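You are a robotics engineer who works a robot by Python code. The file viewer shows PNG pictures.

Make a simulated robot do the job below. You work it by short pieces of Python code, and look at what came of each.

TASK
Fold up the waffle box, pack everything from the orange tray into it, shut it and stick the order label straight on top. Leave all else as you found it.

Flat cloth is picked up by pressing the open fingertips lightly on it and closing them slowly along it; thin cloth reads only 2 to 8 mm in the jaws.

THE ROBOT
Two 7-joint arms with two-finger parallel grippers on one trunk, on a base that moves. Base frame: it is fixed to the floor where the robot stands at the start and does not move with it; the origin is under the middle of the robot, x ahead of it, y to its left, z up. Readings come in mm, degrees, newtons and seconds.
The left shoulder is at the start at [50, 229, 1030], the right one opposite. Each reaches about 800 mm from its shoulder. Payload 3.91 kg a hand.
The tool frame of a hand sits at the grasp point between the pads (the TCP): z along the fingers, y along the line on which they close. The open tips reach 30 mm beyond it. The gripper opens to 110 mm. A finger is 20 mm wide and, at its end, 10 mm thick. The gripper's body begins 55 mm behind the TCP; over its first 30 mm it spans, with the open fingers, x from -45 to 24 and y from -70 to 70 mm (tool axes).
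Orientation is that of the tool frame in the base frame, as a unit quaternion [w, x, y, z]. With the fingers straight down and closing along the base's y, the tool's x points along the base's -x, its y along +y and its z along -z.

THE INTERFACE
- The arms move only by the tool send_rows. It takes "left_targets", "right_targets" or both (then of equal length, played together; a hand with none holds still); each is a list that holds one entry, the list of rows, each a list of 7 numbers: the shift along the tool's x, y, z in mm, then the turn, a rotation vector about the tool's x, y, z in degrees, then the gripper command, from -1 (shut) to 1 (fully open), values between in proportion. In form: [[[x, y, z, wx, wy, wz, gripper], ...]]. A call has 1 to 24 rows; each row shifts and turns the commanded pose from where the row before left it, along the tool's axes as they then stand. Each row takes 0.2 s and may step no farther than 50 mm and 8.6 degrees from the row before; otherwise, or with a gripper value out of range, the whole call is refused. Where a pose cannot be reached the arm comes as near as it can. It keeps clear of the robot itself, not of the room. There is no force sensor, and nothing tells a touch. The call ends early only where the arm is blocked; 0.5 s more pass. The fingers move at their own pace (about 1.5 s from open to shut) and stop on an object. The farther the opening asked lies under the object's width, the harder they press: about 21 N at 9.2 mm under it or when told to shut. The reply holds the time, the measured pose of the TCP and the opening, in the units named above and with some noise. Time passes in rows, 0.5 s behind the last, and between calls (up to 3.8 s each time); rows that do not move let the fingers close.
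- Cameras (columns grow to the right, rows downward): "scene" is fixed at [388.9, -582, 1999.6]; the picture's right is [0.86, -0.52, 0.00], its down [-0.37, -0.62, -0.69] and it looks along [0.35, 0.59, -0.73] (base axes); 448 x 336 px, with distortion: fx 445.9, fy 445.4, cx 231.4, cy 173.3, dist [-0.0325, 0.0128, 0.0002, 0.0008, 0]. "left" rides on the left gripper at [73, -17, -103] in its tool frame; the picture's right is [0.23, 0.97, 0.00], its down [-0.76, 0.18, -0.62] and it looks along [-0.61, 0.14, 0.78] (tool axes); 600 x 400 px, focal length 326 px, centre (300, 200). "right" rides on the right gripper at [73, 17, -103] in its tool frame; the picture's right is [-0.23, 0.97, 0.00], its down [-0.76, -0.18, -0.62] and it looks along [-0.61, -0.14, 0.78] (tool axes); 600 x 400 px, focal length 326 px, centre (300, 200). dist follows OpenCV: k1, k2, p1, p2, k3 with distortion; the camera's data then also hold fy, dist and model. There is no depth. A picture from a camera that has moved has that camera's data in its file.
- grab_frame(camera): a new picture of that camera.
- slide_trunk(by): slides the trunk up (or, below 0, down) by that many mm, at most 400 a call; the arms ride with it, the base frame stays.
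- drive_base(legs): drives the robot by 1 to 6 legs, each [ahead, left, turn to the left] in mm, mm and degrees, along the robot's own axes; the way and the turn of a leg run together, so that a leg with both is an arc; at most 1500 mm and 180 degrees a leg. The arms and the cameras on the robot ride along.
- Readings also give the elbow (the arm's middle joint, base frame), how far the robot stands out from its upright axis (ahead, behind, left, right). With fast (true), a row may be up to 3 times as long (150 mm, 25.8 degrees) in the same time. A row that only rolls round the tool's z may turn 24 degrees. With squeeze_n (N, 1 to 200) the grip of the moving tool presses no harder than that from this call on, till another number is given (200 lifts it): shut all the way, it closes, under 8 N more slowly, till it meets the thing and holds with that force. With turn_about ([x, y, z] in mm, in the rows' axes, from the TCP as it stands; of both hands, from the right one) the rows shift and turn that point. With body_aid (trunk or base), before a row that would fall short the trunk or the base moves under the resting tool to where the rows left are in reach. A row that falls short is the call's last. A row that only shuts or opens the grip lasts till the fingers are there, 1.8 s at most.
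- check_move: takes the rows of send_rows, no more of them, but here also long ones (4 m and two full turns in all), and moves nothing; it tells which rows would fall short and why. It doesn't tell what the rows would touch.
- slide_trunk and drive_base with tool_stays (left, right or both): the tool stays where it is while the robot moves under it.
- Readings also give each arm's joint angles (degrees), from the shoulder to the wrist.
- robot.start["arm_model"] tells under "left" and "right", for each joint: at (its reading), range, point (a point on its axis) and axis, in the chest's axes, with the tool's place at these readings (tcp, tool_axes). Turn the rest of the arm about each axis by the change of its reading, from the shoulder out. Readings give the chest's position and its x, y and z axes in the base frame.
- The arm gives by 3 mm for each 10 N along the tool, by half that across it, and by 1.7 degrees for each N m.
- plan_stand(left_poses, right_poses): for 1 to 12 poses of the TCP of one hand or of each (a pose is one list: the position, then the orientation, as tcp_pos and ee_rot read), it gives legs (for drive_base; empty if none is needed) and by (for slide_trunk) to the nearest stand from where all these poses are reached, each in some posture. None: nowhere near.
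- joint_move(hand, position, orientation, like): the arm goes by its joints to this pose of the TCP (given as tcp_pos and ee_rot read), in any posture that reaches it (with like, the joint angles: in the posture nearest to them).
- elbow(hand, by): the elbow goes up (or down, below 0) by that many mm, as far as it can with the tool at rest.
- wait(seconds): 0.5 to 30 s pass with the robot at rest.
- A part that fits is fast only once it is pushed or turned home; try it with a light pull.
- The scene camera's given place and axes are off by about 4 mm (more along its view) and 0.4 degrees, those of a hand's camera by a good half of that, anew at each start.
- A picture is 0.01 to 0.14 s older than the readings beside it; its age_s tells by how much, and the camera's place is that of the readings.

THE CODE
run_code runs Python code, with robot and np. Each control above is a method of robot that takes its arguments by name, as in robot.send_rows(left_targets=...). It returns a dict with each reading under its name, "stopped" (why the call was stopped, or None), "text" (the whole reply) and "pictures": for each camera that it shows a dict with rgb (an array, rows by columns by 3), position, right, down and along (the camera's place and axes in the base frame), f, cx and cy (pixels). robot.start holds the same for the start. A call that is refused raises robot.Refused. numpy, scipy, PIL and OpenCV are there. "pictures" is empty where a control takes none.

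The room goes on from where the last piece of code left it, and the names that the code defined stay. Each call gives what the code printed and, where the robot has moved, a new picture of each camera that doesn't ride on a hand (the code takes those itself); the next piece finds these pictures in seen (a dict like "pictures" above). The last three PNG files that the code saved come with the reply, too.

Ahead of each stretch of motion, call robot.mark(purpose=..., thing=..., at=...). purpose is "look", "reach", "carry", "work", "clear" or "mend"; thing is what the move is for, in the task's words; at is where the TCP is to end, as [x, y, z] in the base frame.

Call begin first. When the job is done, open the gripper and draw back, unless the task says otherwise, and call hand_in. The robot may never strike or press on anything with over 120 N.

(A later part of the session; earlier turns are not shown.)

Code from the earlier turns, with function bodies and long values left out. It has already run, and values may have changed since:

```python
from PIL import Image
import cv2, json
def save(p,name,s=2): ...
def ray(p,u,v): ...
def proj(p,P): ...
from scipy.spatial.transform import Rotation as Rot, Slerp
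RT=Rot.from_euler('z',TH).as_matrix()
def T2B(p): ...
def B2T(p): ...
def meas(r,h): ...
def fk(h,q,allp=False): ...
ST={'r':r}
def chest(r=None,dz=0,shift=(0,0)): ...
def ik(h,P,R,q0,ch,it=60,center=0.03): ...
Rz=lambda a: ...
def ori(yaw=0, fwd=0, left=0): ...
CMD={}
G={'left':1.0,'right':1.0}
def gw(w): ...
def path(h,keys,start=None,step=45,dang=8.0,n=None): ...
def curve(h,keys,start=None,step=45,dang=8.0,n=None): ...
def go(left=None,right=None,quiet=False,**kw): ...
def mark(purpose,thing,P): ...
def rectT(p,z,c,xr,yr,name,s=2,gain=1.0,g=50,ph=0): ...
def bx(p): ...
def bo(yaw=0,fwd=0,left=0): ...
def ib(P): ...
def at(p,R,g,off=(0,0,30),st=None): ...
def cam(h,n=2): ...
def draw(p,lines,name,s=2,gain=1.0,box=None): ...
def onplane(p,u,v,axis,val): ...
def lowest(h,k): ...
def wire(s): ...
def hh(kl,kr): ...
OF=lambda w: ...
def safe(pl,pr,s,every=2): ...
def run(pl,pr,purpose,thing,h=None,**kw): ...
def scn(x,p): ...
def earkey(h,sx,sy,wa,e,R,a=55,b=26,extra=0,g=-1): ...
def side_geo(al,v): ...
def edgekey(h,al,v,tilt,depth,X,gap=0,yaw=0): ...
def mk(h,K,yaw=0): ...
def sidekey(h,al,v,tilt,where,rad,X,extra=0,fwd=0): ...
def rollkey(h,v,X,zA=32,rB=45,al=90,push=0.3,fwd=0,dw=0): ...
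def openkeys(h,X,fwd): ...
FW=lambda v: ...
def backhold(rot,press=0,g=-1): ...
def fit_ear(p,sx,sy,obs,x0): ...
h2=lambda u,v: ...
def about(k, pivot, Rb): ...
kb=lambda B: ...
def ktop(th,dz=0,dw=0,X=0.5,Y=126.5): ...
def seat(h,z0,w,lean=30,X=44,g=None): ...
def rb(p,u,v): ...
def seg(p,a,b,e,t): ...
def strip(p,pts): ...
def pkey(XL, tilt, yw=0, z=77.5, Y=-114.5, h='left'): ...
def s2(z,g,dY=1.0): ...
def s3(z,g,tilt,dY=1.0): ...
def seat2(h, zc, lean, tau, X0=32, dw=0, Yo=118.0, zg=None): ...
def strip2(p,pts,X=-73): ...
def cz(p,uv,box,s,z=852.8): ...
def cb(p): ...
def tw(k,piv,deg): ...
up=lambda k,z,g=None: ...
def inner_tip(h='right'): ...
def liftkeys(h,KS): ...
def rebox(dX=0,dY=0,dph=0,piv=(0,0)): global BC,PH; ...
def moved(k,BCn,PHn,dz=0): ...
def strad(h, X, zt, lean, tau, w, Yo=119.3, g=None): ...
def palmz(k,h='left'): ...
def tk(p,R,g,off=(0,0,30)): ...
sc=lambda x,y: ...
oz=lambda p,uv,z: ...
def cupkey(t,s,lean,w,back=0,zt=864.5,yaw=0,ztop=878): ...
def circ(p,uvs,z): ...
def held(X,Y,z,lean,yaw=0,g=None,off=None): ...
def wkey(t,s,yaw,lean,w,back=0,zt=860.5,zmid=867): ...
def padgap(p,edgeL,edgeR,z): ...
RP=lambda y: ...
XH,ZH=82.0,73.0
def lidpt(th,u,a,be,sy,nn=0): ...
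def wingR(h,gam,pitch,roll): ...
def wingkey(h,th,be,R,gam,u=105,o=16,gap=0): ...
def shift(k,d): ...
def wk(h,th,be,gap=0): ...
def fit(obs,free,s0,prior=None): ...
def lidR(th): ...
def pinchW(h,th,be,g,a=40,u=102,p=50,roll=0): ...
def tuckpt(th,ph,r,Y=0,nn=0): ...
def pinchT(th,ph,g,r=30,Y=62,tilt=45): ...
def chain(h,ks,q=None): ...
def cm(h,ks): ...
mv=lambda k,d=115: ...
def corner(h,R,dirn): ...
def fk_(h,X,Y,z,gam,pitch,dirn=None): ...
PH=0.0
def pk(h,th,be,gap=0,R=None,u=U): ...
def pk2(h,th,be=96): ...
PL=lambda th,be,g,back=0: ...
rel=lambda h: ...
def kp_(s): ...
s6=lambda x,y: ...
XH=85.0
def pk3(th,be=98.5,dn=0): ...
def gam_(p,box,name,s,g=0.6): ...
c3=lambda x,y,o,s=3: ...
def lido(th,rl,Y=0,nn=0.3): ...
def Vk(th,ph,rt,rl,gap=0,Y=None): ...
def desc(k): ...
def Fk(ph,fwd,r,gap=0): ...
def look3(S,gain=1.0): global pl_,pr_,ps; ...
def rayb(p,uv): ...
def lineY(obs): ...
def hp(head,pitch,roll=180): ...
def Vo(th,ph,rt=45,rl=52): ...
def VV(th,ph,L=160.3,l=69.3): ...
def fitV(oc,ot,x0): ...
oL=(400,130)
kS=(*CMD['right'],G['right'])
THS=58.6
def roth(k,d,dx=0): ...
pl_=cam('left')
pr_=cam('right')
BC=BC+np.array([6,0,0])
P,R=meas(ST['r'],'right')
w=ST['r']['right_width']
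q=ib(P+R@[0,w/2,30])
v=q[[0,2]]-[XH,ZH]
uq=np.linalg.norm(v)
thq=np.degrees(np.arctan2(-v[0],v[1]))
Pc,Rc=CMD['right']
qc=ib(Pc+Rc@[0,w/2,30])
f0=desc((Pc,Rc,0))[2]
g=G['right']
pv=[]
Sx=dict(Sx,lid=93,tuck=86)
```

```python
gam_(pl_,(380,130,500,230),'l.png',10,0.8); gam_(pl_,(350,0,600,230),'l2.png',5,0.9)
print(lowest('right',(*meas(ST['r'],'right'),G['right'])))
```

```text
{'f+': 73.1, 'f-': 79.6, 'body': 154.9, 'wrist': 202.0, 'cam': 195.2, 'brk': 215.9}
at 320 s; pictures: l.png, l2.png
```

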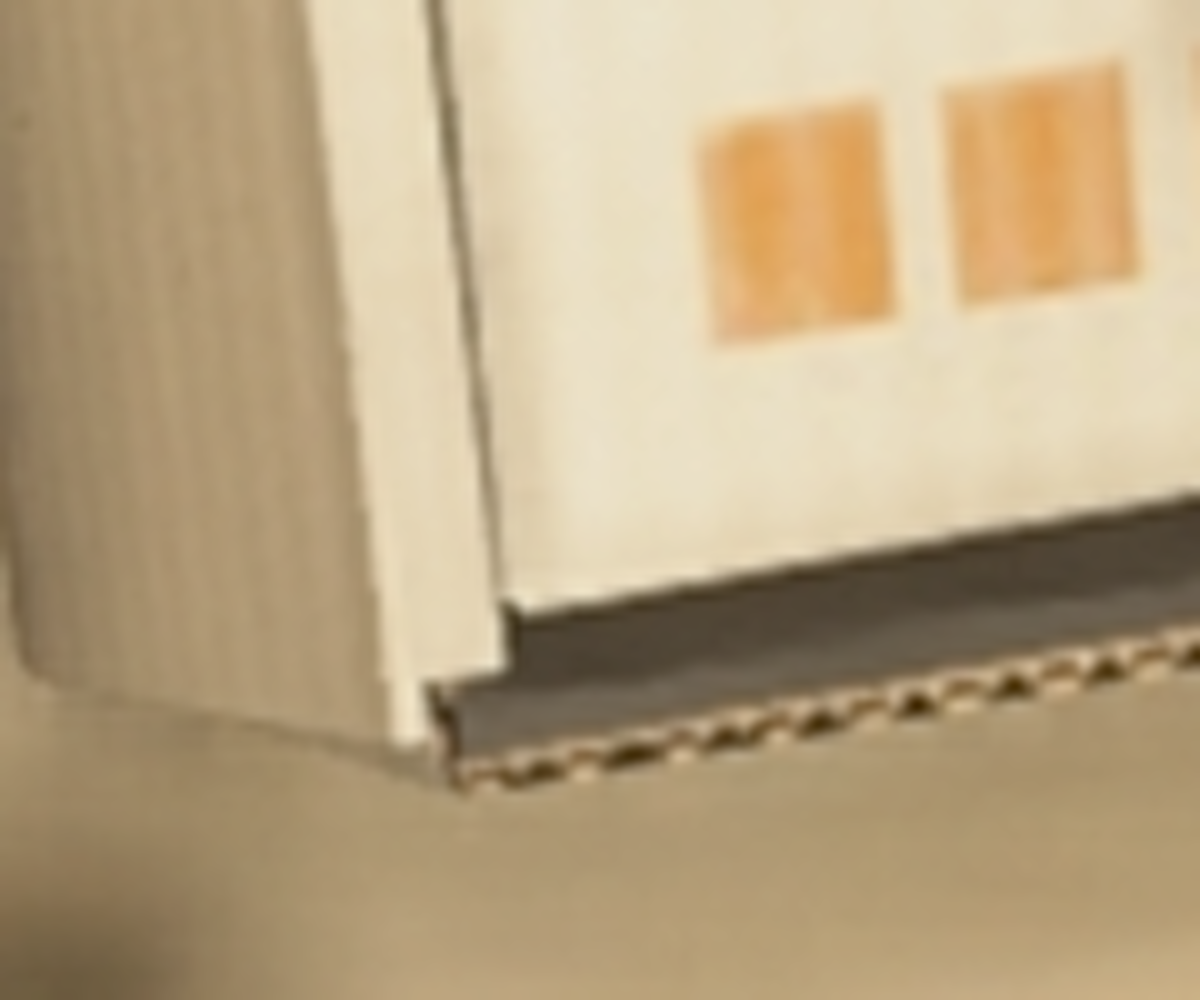

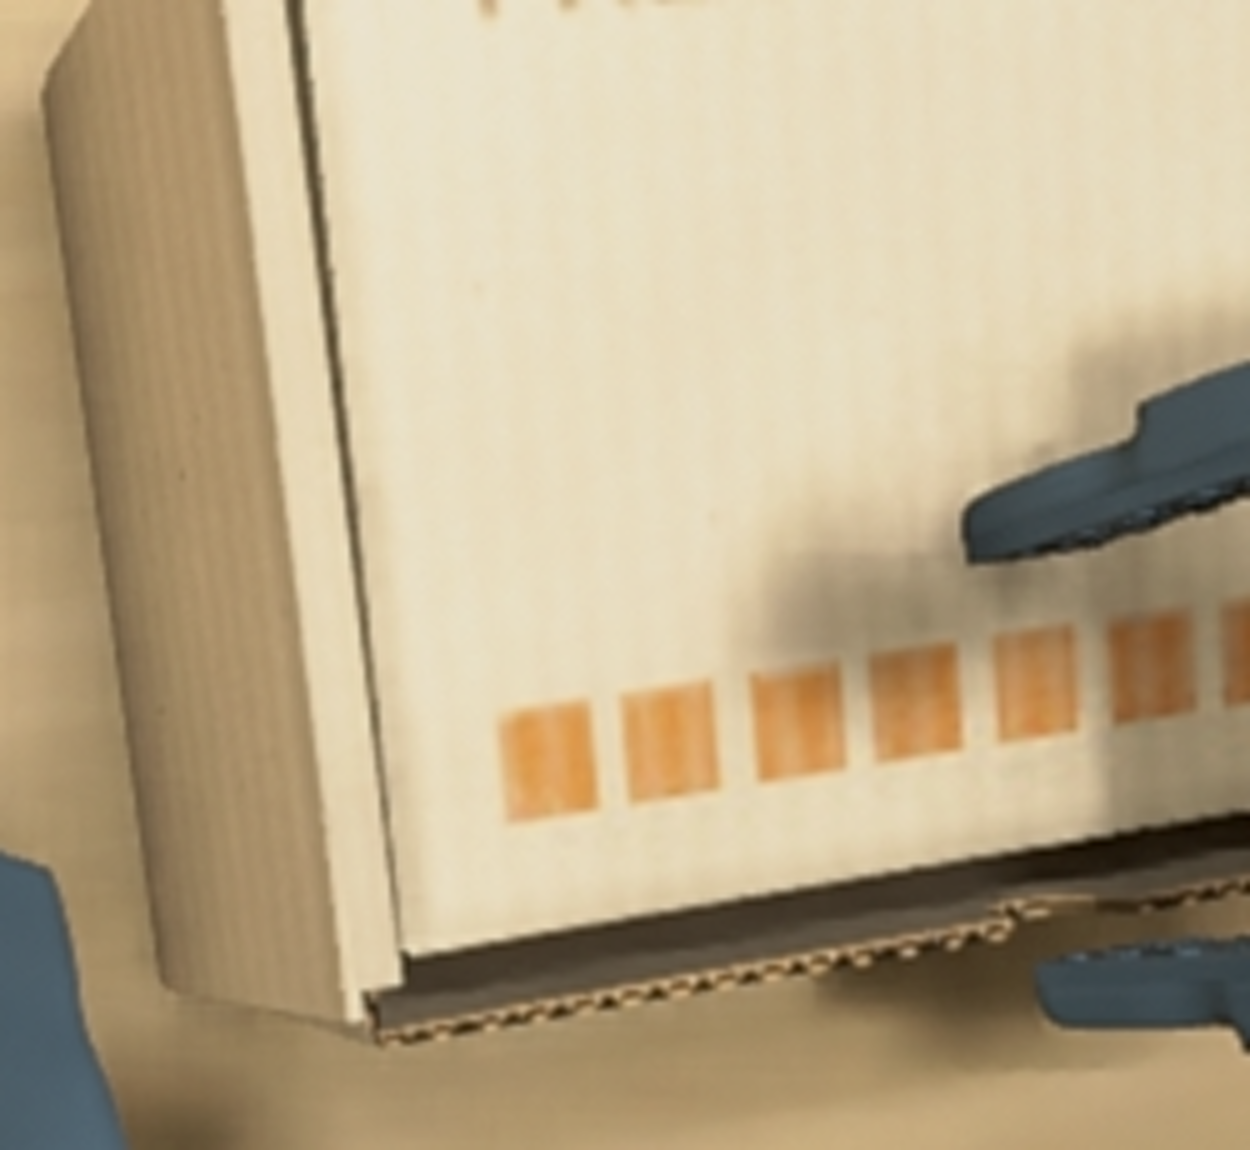

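```python
k0=(*CMD['right'],G['right'])
pv=[shift(k0,[0,0,6]),shift(k0,[0,-2,16]),shift(k0,[0,-6,29])]
r=run(None,pv,'clear','waffle box lid')
ps=cam('scene'); pl_=cam('left'); pr_=cam('right')
gam_(pl_,(380,130,500,230),'l.png',10,0.8); gam_(pl_,(350,0,600,230),'l2.png',5,0.9); save(pr_,'r.png')
```

```text
["right joints allow a turn about the tool's z of: [220.0, -150.0]"]
left tip [711.2 277.1 999.6] dev [-1.2 -1.1 -0.4] rot [ 0.1 -0.   0.2] w 13.0 q [132, 54, -139, 127, -112, 43, 60]
right tip [681.8  60.8 954.1] dev [-1.2 -1.8  0.1] rot [ 0.1 -0.2 -0.3] w 59.1 q [94, 15, -97, 86, -80, 86, -20]
t 320.7 stopped None chest [ 233.8   78.4 1181.9]
at 321 s; pictures: scene, l.png, l2.png, r.png
```

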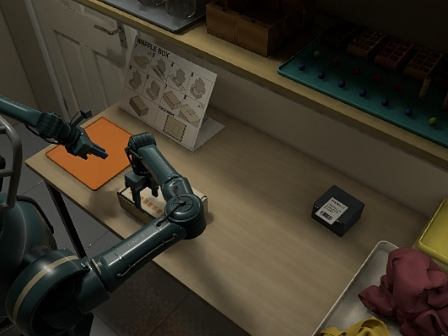

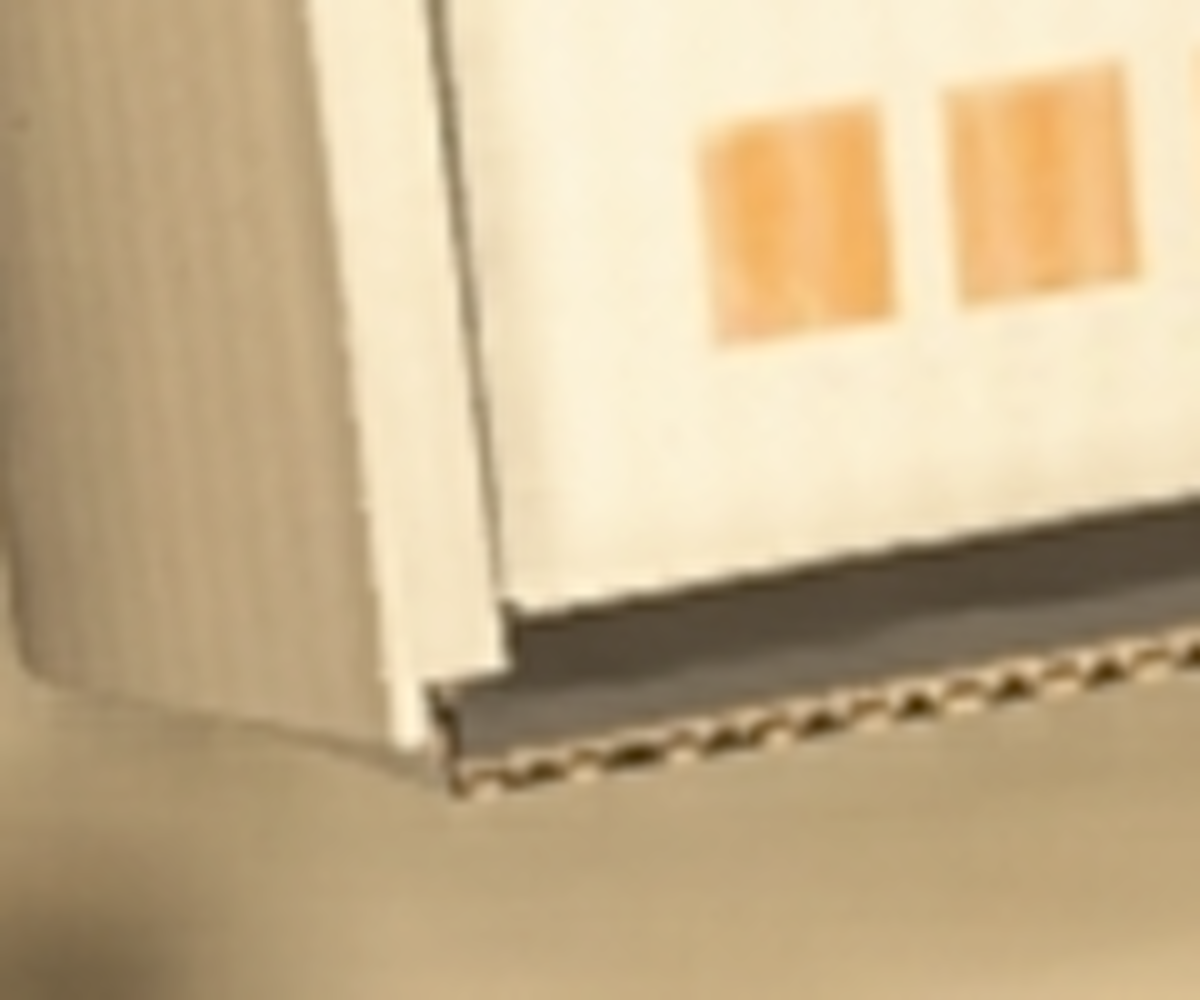

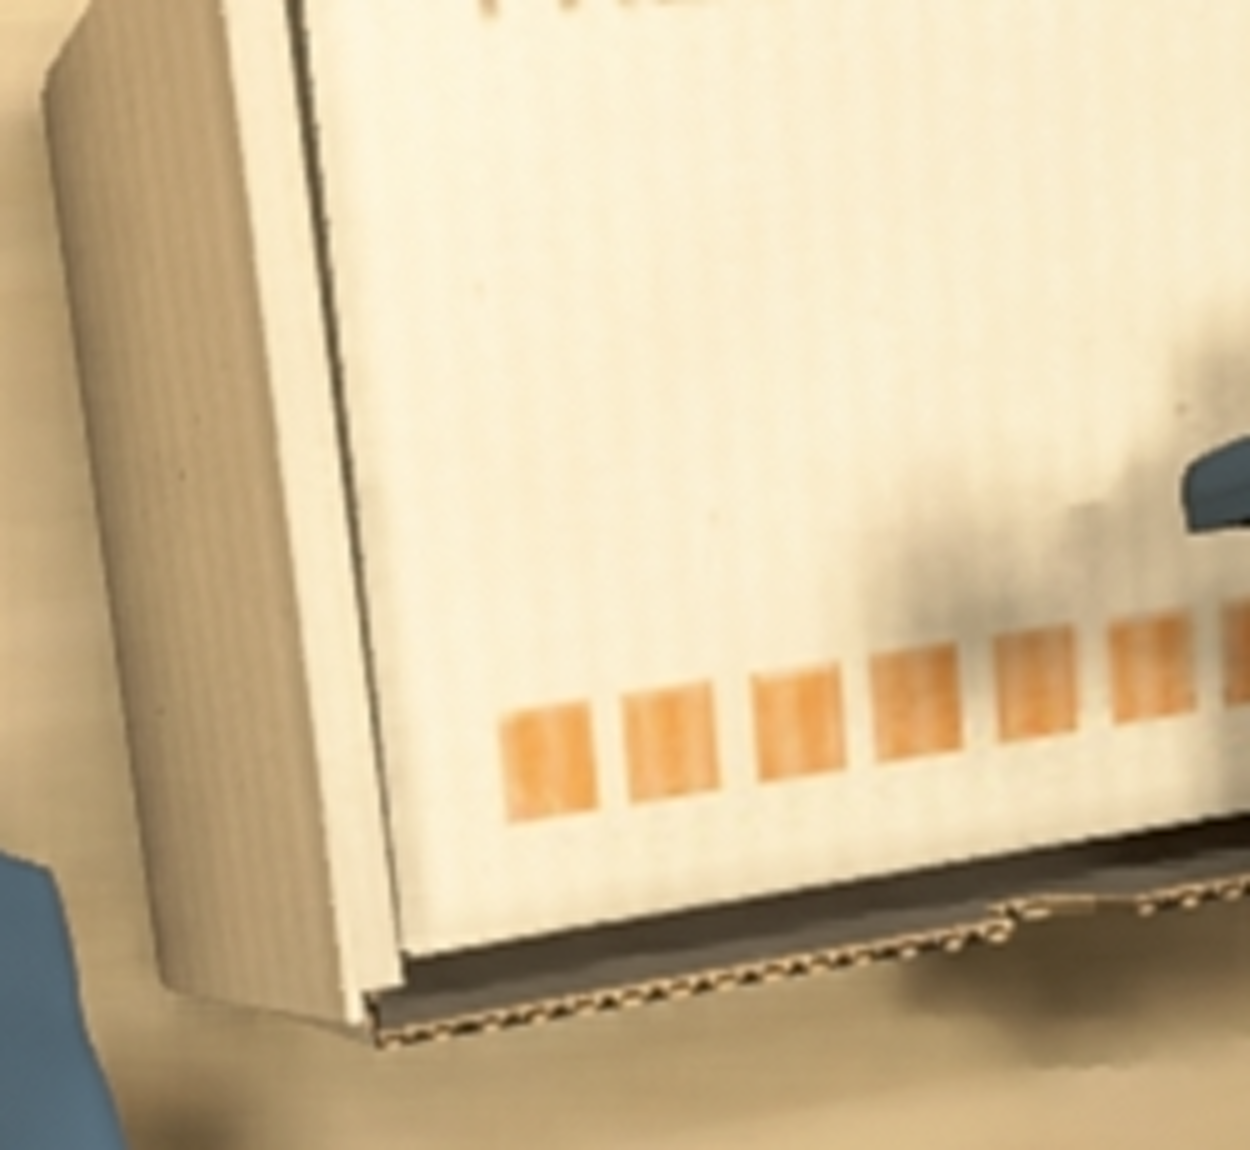

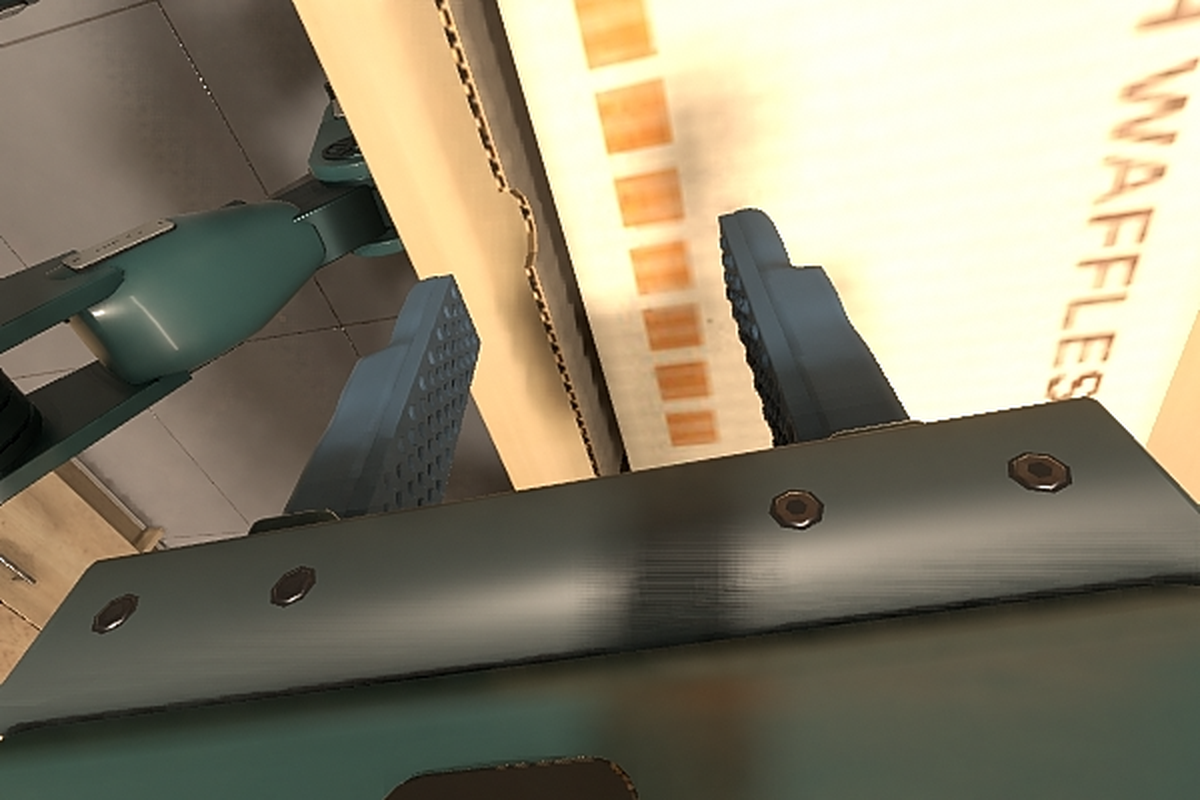

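```python
ps=cam('scene',10)
gam_(ps,(300,175,380,245),'s.png',14,0.6); gam_(ps,(120,30,230,150),'c.png',10,0.7)
rectT(ps,925,(1040,-380),(-130,130),(-130,130),'s2.png',s=4,gain=1.6,g=25)
```

```text
at 321 s; pictures: s.png, c.png, s2.png
```

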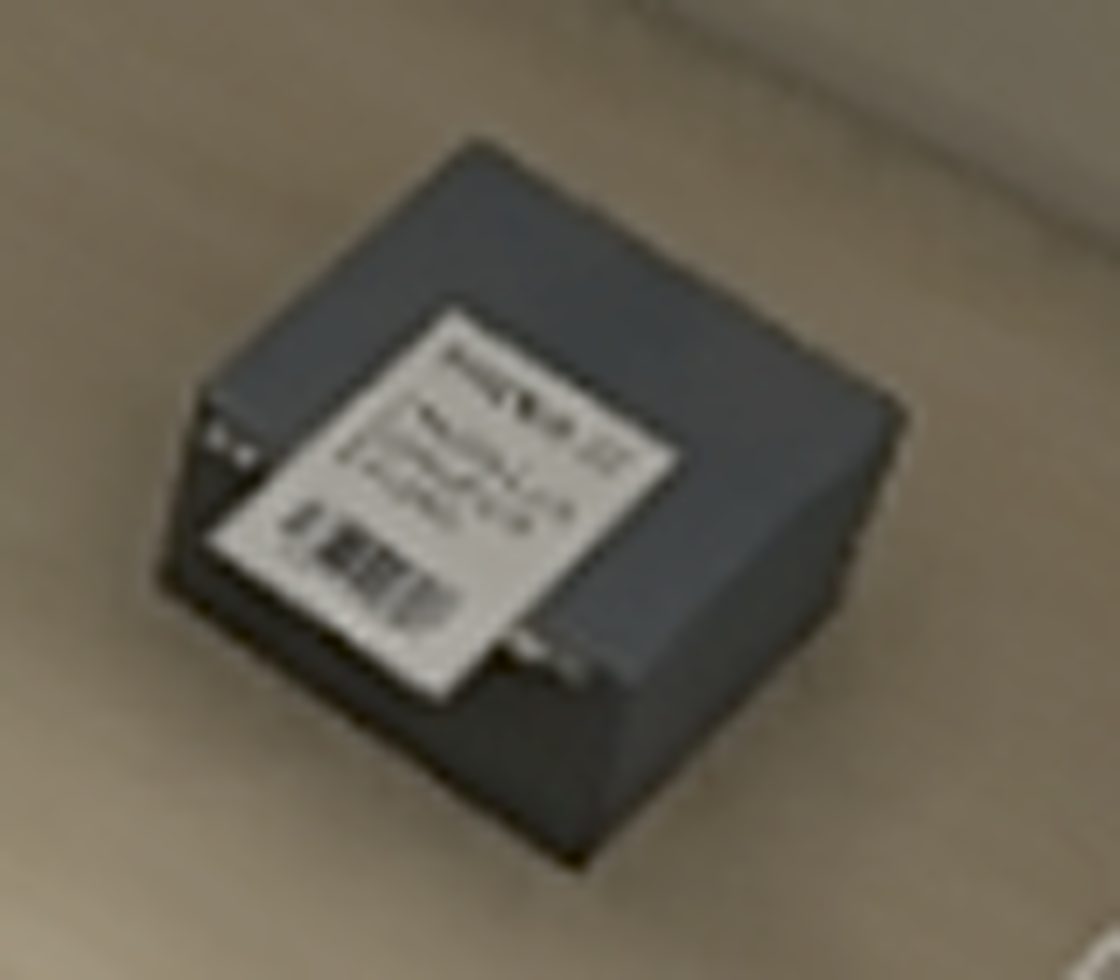

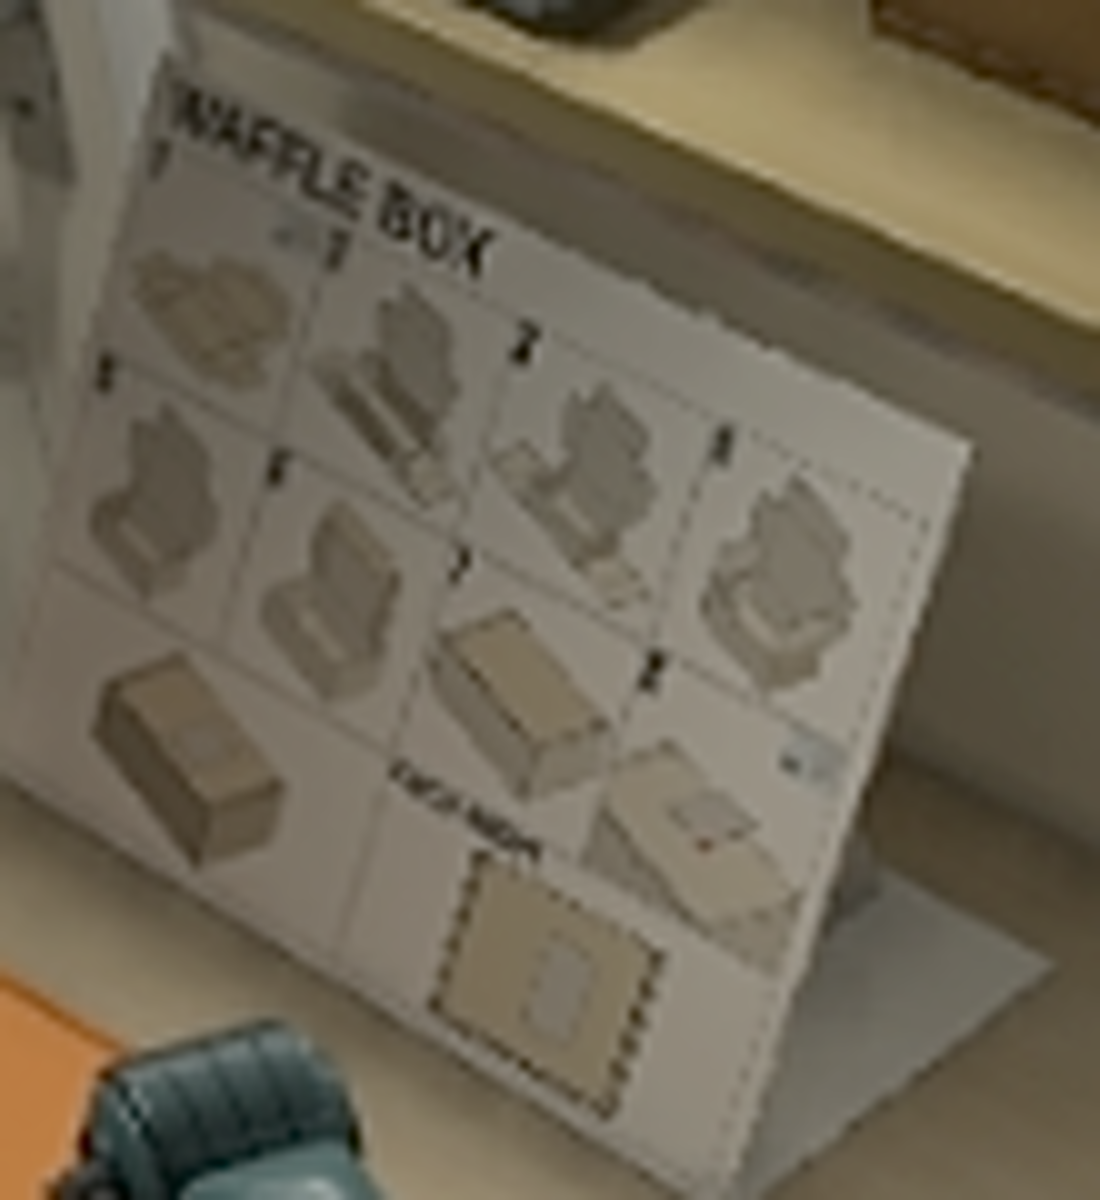

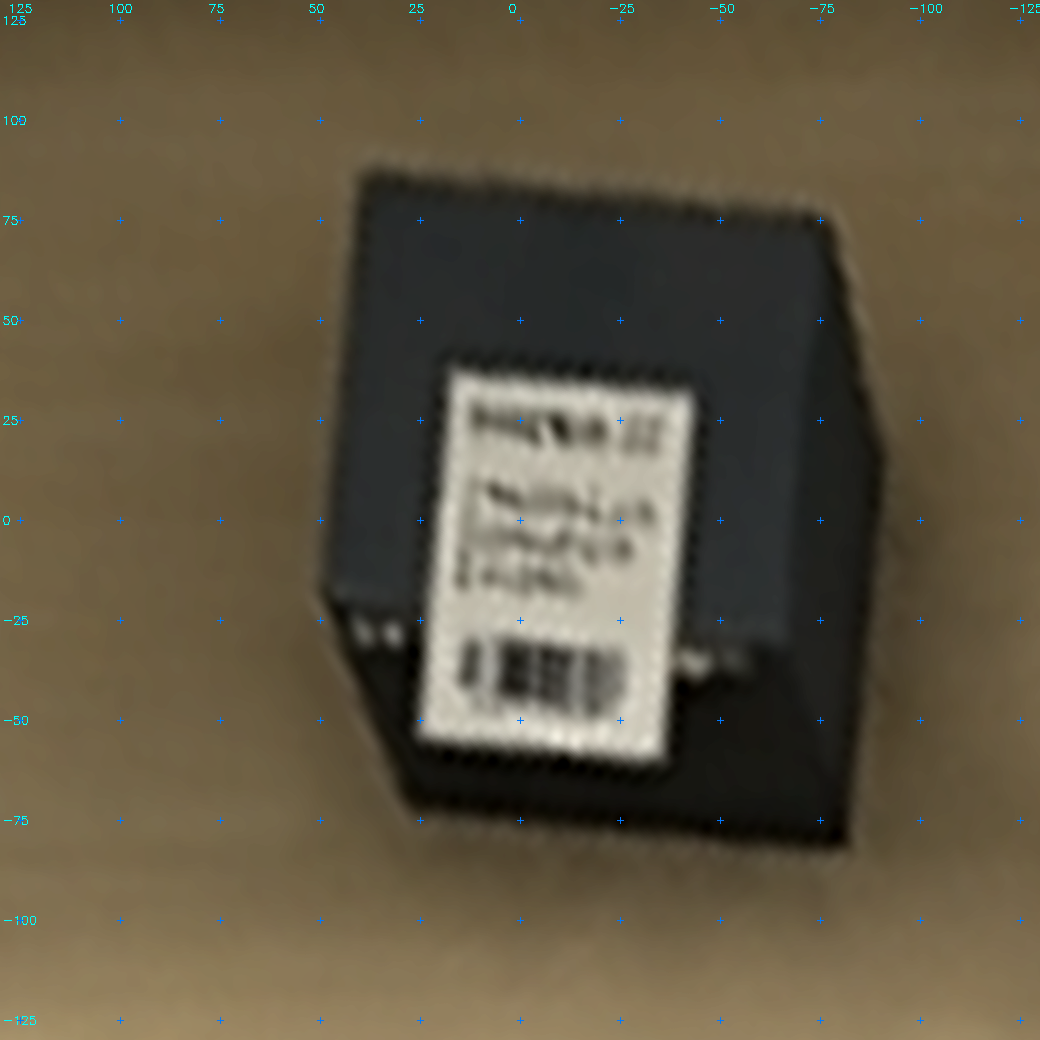

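```python
oc=(120,30)
cb=[oz(ps,c3(x,y,oc,10),850) for x,y in((735,1200),(0,775))]; print(cb)
def allpics():
    out={}
    def walk(n,v,d):
        if isinstance(v,dict):
            if 'rgb' in v and 'position' in v: out[id(v)]=(n,v); return
            if d<3:
                for k,x in list(v.items())[:50]: walk(n+'.'+str(k),x,d+1)
        elif isinstance(v,(list,tuple)) and d<3 and len(v)<60:
            for i,x in enumerate(v): walk(n+'[%d]'%i,x,d+1)
    for k,v in list(globals().items()):
        if not k.startswith('__'): walk(k,v,0)
    return list(out.values())
AP=allpics(); print(len(AP))
tgt=T2B([1020,290,920]); cand=[]
for n,p in AP:
    d=tgt-np.array(p['position'])
    if d@p['along']>0 and p['rgb'].shape[1]==600:
        uv=proj(p,tgt)[0]
        if 0<uv[0]<600 and -30<uv[1]<230: cand.append((round(float(np.linalg.norm(d))),n,uv.round(0).tolist(),p))
cand.sort(key=lambda c:c[0]); print([c[:3] for c in cand])
```

```text
[array([1018.2,  180.4,  850. ]), array([1016.9,  589.1,  850. ])]
90
[(678, 'Rr1', [557.0, 128.0]), (743, 'Rq', [521.0, 95.0]), (779, 'Ru', [361.0, 100.0]), (814, 'Rt', [440.0, 166.0])]
at 321 s; pictures: none, as the robot has not moved
```

```python
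o,d=ray(ps,*c3(970,447,oc,10)); o=B2T(o); d=B2T(d); top=o+d*(180-o[1])/d[1]; print(top)
def rectcard(p,name,s=3,sr=(600,170),vr=(-5,330),gam=0.7):
    b0=np.array([1018,0,850.]); e=top-np.array([1018,180,850]); e/=np.linalg.norm(e)
    S,V=np.meshgrid(np.arange(sr[0],sr[1],-1/s),np.arange(vr[1],vr[0],-1/s))
    Pw=b0+S[...,None]*np.array([0,1,0])+V[...,None]*e
    uv=proj(p,Pw.reshape(-1,3)@RT.T).reshape(*S.shape,2).astype(np.float32)
    im=cv2.remap((255*(p['rgb']/255.)**gam).astype(np.uint8),uv[...,0],uv[...,1],cv2.INTER_CUBIC); Image.fromarray(im).save(name)
rectcard(ps,'c.png',3); rectcard(cand[0][3],'c2.png',3,gam=1); rectcard(cand[2][3],'c3.png',3,gam=1)
```

```text
[1162.77131     180.         1106.22849249]
at 321 s; pictures: c.png, c2.png, c3.png
```

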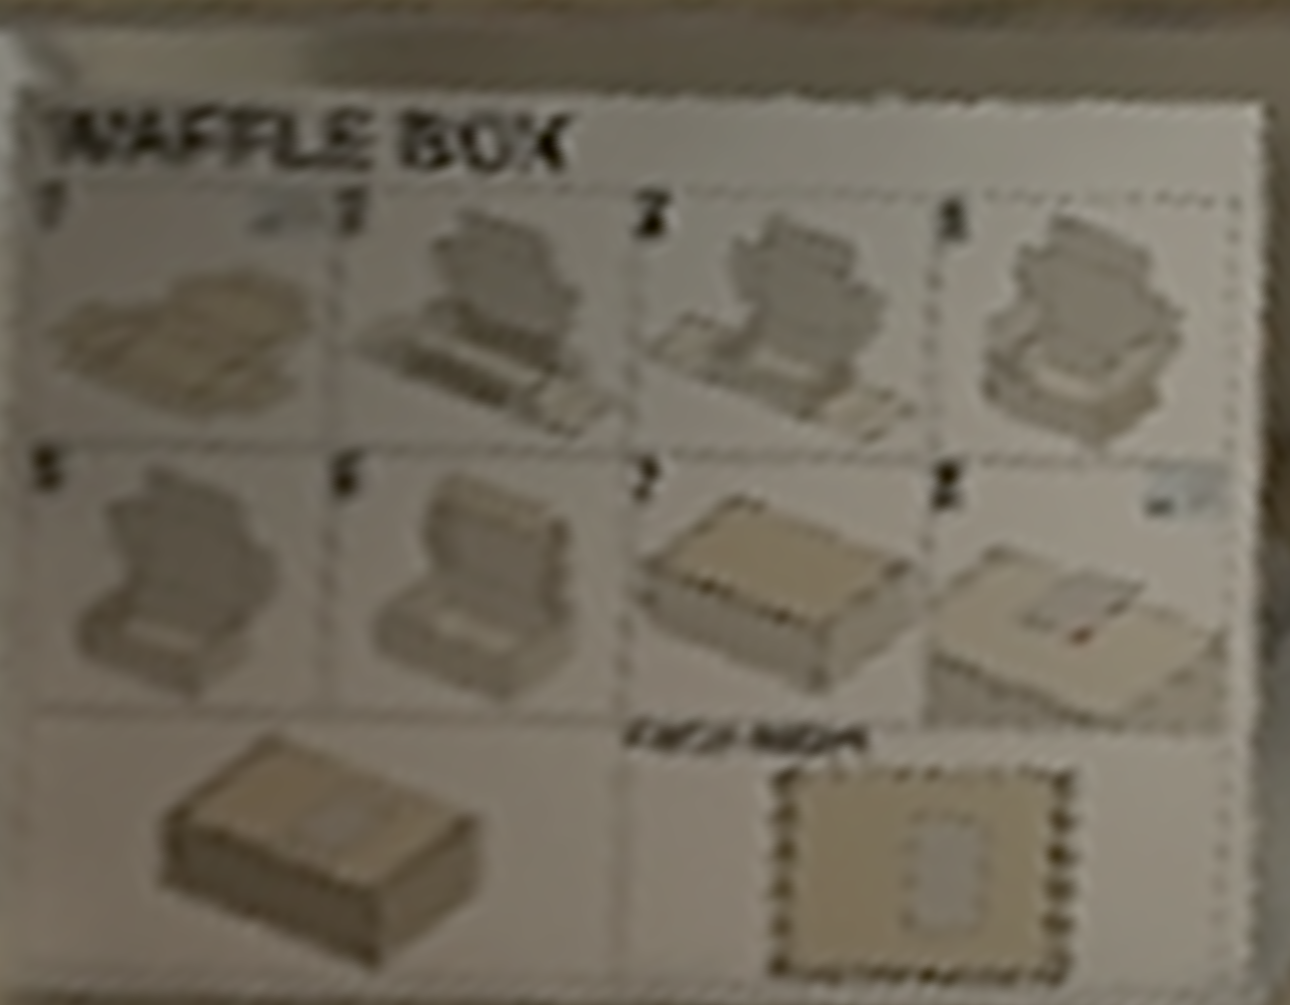

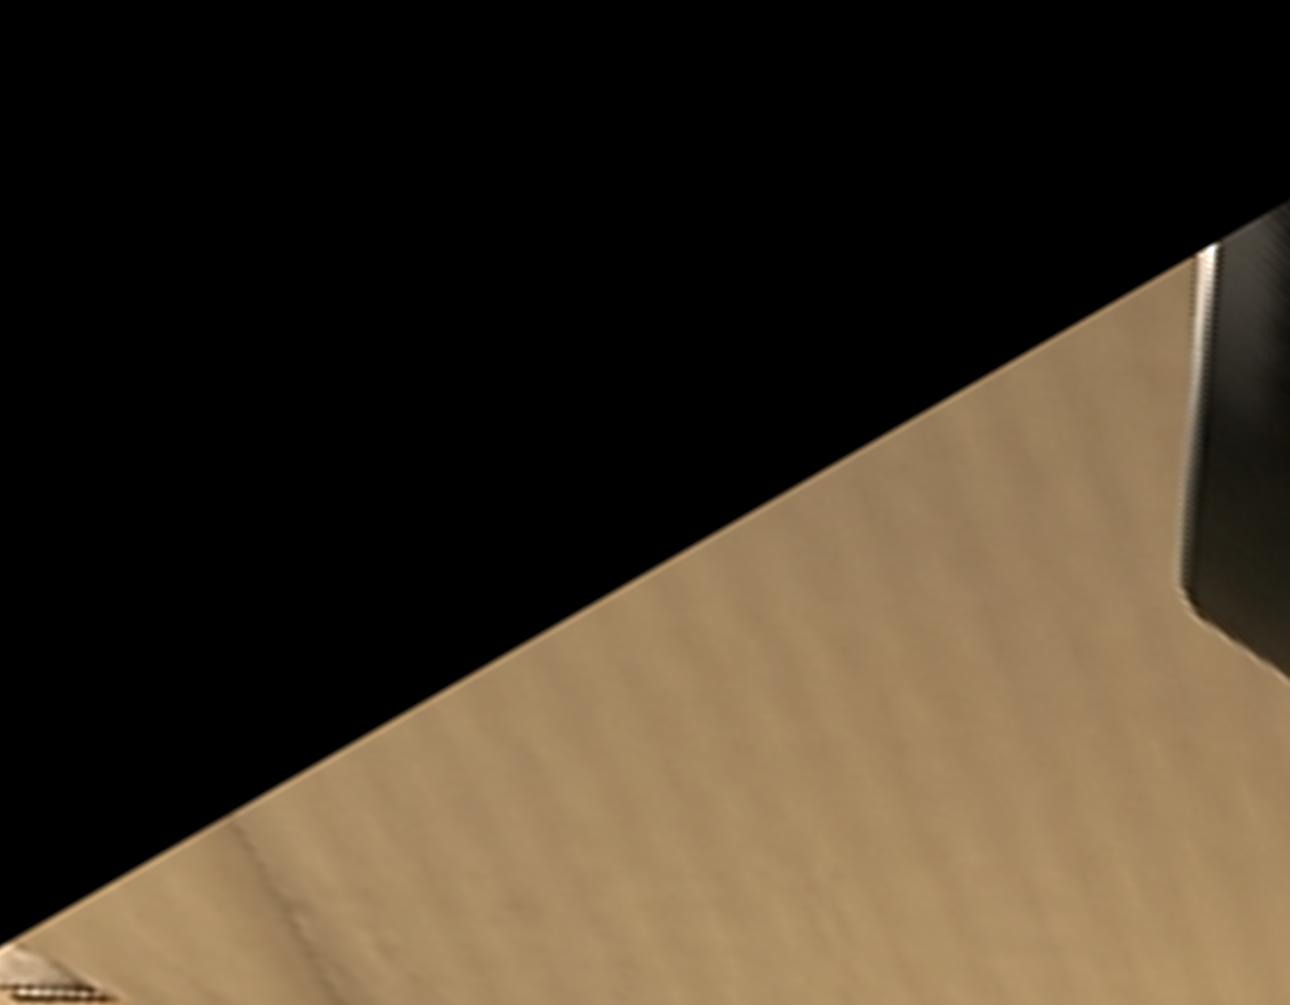

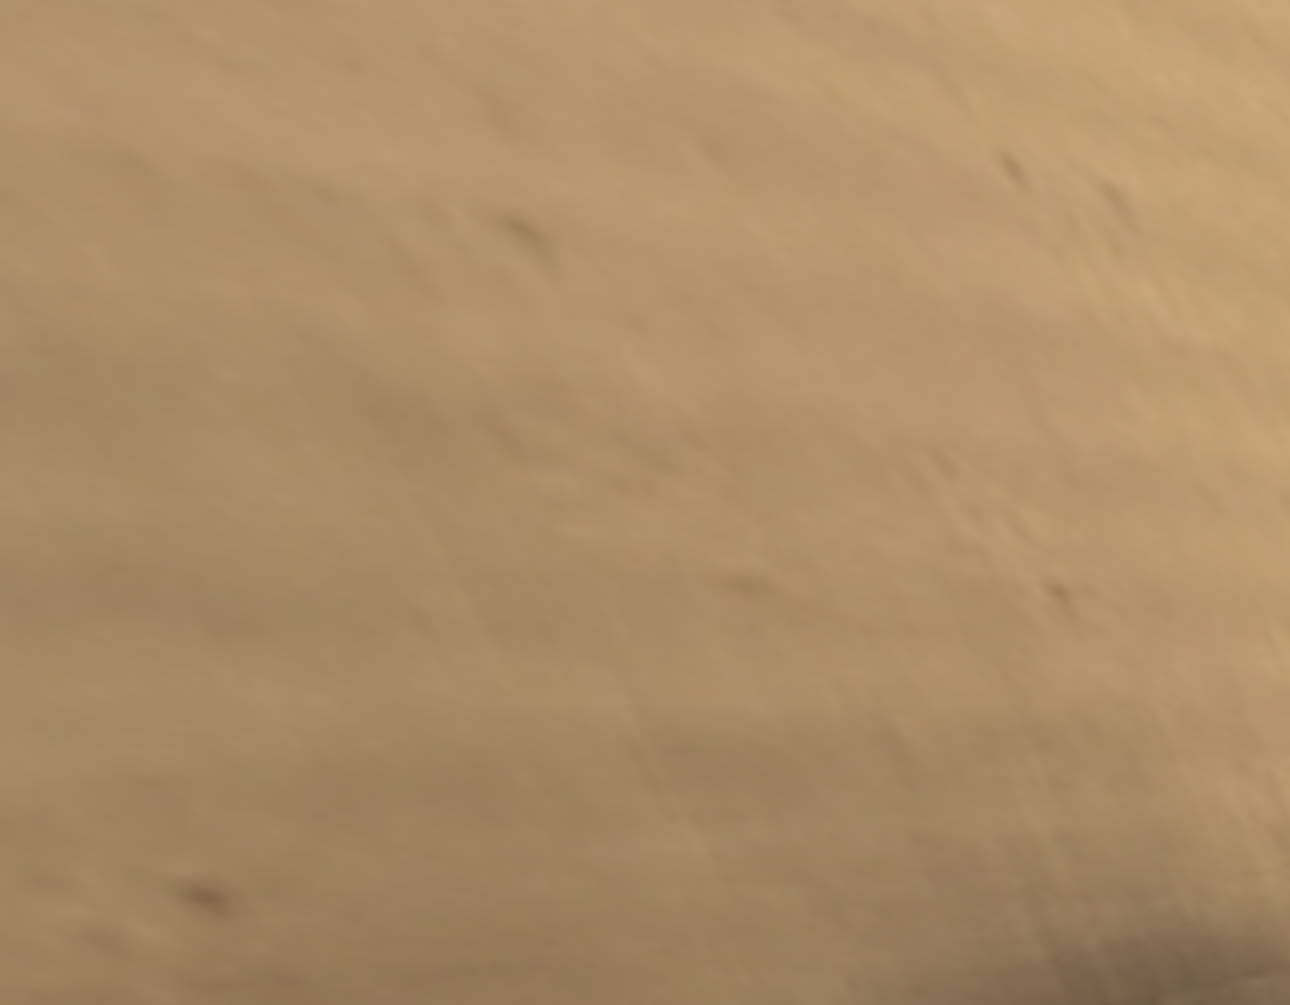

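```python
od=(300,175); C=lambda x,y:c3(x,y,od,14)
def height(topuv,botuv):
    b=oz(ps,botuv,850); o,d=ray(ps,*topuv); o=B2T(o); d=B2T(d); lam=((b-o)[:2]@d[:2])/(d[:2]@d[:2]); return b,(o+lam*d).round(1)
for t_,b_ in(((630,690),(581,870)),((203,390),(155,590)),((908,412),(838,605))): print(height(C(*t_),C(*b_)))
for z in(915,920,925):
    L=np.array([oz(ps,C(*uv),z) for uv in((207,542),(441,703),(682,456),(455,308))]); print(z,L[:,:2].tolist(),'w',np.linalg.norm(L[0]-L[1]).round(1),'l',np.linalg.norm(L[1]-L[2]).round(1),'yaw',np.degrees(np.arctan2(*(L[2]+L[3]-L[0]-L[1])[1::-1])).round(1))
def HR(head,pitch): return Rz(head)@ori(-90,90-pitch)
kg=tk([1003,-386,920],HR(-5,8),gw(20)); kpre=tk([940,-380,932],HR(-5,10),gw(20)); kmid=tk([800,-200,1010],HR(-3,45),gw(20))
kb=at([-24,-19,100],HR(0,18),-1); kup=tk([900,-250,990],HR(-3,12),-1)
for dz in (0,-100,-180,-250):
    ch=chest(dz=dz); q=np.array(ST['r']['right_joint angles']); P0,R0=CMD['right']; print('dz',dz)
    for d_ in np.linspace(0,dz,5): q,e,m=ik('right',P0,R0,q,chest(dz=d_),25)
    for k in (kmid,kpre,kg,kup,kb):
        worst=0
        for kk_ in path('right',[k],start=(P0,R0,0),step=50,dang=12): q,e,m=ik('right',kk_[0],kk_[1],q,ch,25); worst=max(worst,e)
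        pts=fk('right',q,True)[2]; el=ch[0]+ch[1]@pts[3]
        print('  ',q.round(0),round(worst,1),m.min().round(0),'elbow',el.round(0)); P0,R0=k[0],k[1]
```

```text
(array([1014.9, -446. ,  850. ]), array([1014.5, -444.6,  916. ]))
(array([1022.7, -329.5,  850. ]), array([1023.2, -330.6,  923.1]))
(array([1118.3, -455.7,  850. ]), array([1118.5, -456.4,  920.8]))
915 [[992.8, -351.5], [986.6, -414.2], [1080.4, -421.6], [1086.6, -360.0]] w 63.0 l 94.1 yaw -4.8
920 [[989.0, -353.1], [982.8, -415.5], [1076.1, -422.8], [1082.3, -361.5]] w 62.7 l 93.6 yaw -4.8
925 [[985.2, -354.6], [979.0, -416.7], [1071.9, -424.0], [1078.0, -363.0]] w 62.4 l 93.2 yaw -4.8
dz 0
   [  86.   62.  -88.  114. -132.   65.  -26.] 0.0 30.0 elbow [ 444. -416. 1171.]
   [  29.   29.   -2.   66. -137.   18. -107.] 0.0 27.0 elbow [ 430. -300.  953.]
   [  60.   37.  -74.   34. -100.  -13.  -91.] 0.0 32.0 elbow [ 509. -325. 1059.]
   [  91.   55. -119.   96.  -15.  -44. -152.] 0.0 20.0 elbow [ 472. -397. 1177.]
   [  94.    9. -128.  119.   12.  -98. -140.] 0.0 17.0 elbow [ 591. -183. 1192.]
dz -100
   [ 102.   61.  -89.  112. -117.   73.  -32.] 0.0 32.0 elbow [ 446. -412. 1118.]
   [  35.   41.  -13.   77. -150.   27.  -77.] 0.0 14.0 elbow [ 432. -352.  899.]
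   [  48.   33.  -17.   53. -136.   17.  -99.] 0.0 28.0 elbow [ 491. -316.  921.]
   [  34.   33.  -13.  102. -164.   52.  -65.] 8.6 0.0 elbow [ 444. -318.  875.]
   [ 119.    6. -128.  127. -148.   90.   46.] 45.3 16.0 elbow [ 559. -167. 1222.]
dz -180
   [ 113.   57.  -89.  106. -107.   78.  -38.] 0.0 37.0 elbow [ 450. -402. 1075.]
   [  55.   58.  -44.   81. -150.   28.  -51.] 0.0 14.0 elbow [ 433. -408.  914.]
   [  58.   42.  -33.   59. -141.   22.  -77.] 0.0 23.0 elbow [ 492. -351.  890.]
   [  60.   54.  -43.  102. -156.   54.  -42.] 0.0 8.0 elbow [ 457. -394.  917.]
   [ 126.   13. -117.  128. -139.   88.   34.] 0.0 16.0 elbow [ 534. -207. 1175.]
dz -250
   [ 122.   53.  -89.   97. -100.   83.  -43.] 0.0 32.0 elbow [ 453. -387. 1040.]
   [  79.   63.  -67.   81. -141.   30.  -47.] 0.0 23.0 elbow [ 436. -420.  909.]
   [  77.   50.  -61.   60. -136.   23.  -62.] 0.0 28.0 elbow [ 491. -378.  894.]
   [  88.   59.  -69.   99. -145.   53.  -36.] 0.0 19.0 elbow [ 458. -407.  933.]
   [ 131.   19. -107.  126. -130.   87.   23.] 0.0 18.0 elbow [ 513. -234. 1123.]
at 321 s; pictures: none, as the robot has not moved
```

```python
LF=np.array([985.9,-384.3,920.]); LY=-4.8; ld=Rz(LY)@np.array([1.,0,0])
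g24=gw(24)
kg=tk(LF+20*ld+[0,0,3],HR(LY,5),g24); kpre=tk(LF-35*ld+[0,0,8],HR(LY,6),g24)
kmid=tk([880,-335,985],HR(-4,30),g24); k1=tk([730,-60,1000],HR(-1,78),g24); k2=tk([800,-215,1012],HR(-3,54),g24)
kup=tk([930,-330,985],HR(-3,10),-1); kb=at([-24,-19,100],HR(0,16),-1); kb0=at([20,-120,135],HR(0,14),-1)
def sub(p,n=24): return [p[i] for i in np.unique(np.linspace(0,len(p)-1,min(n,len(p))).round().astype(int))]
pA=curve('right',[k1,k2,kmid,kpre],step=45,dang=7.5); print(len(pA))
cm('right',pA+[kg]); 
full=sub(pA,11)+[kg]+sub(curve('right',[kup,kb0,kb],start=kg),11); cm('right',full)
print(robot.plan_stand(right_poses=[list(T2B(k[0]))+list(np.roll(Rot.from_matrix(RT@k[1]).as_quat(),1)) for k in (kg,kb)])['text'])
print(lowest('right',kg))
```

```text
14
right every row is in reach
right every row is in reach
legs: [[75.0, -75.0, 0.0]]
by: -100.0
{'f+': 85.0, 'f-': 45.5, 'body': 10.7, 'wrist': 39.5, 'cam': 83.6, 'brk': 94.3}
at 321 s; pictures: scene
```

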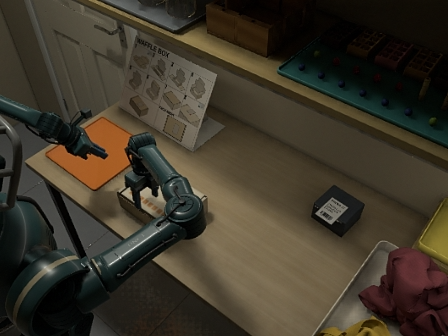

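```python
i0=int(np.argmin([np.linalg.norm(k[0]-kmid[0]) for k in pA])); print(i0,len(pA),desc(pA[i0]))
safe(None,pA[:i0+1],Sx,every=1)
mark('reach','order label',kg[0]); r=go(None,pA[:i0+1]); print(B2T(r['right_elbow']).round())
pr_=cam('right',3); pM=pr_; save(pr_,'r.png')
ps=cam('scene',4); draw(ps,wire(Sx),'s.png',s=8,gain=1.6,box=(100,150,230,260))
pl_=cam('left'); draw(pl_,wire(Sx),'l.png',s=2)
```

```text
10 14 ([145.1, -409.5, 130.6], 'fwd', 62.6, 'w', 24.0)
rows 11 hand-hand 108.4 low {'left': 1000000000.0, 'right': 107.3} near {}
["right joints allow a turn about the tool's z of: [280.0, -170.0]"]
left tip [711.1 277.1 999.5] dev [-1.3 -1.  -0.5] rot [ 0.1 -0.   0.2] w 13.0 q [132, 54, -139, 127, -110, 43, 60]
right tip [ 886.8 -342.1  980.4] dev [-1.7  0.3 -0.2] rot [-0.2 -0.2  0.3] w 23.9 q [84, 67, -100, 91, -153, 29, -19]
t 323.4 stopped None chest [ 232.4   78.5 1176. ]
[ 419. -427. 1161.]
at 323 s; pictures: scene, r.png, s.png, l.png
```

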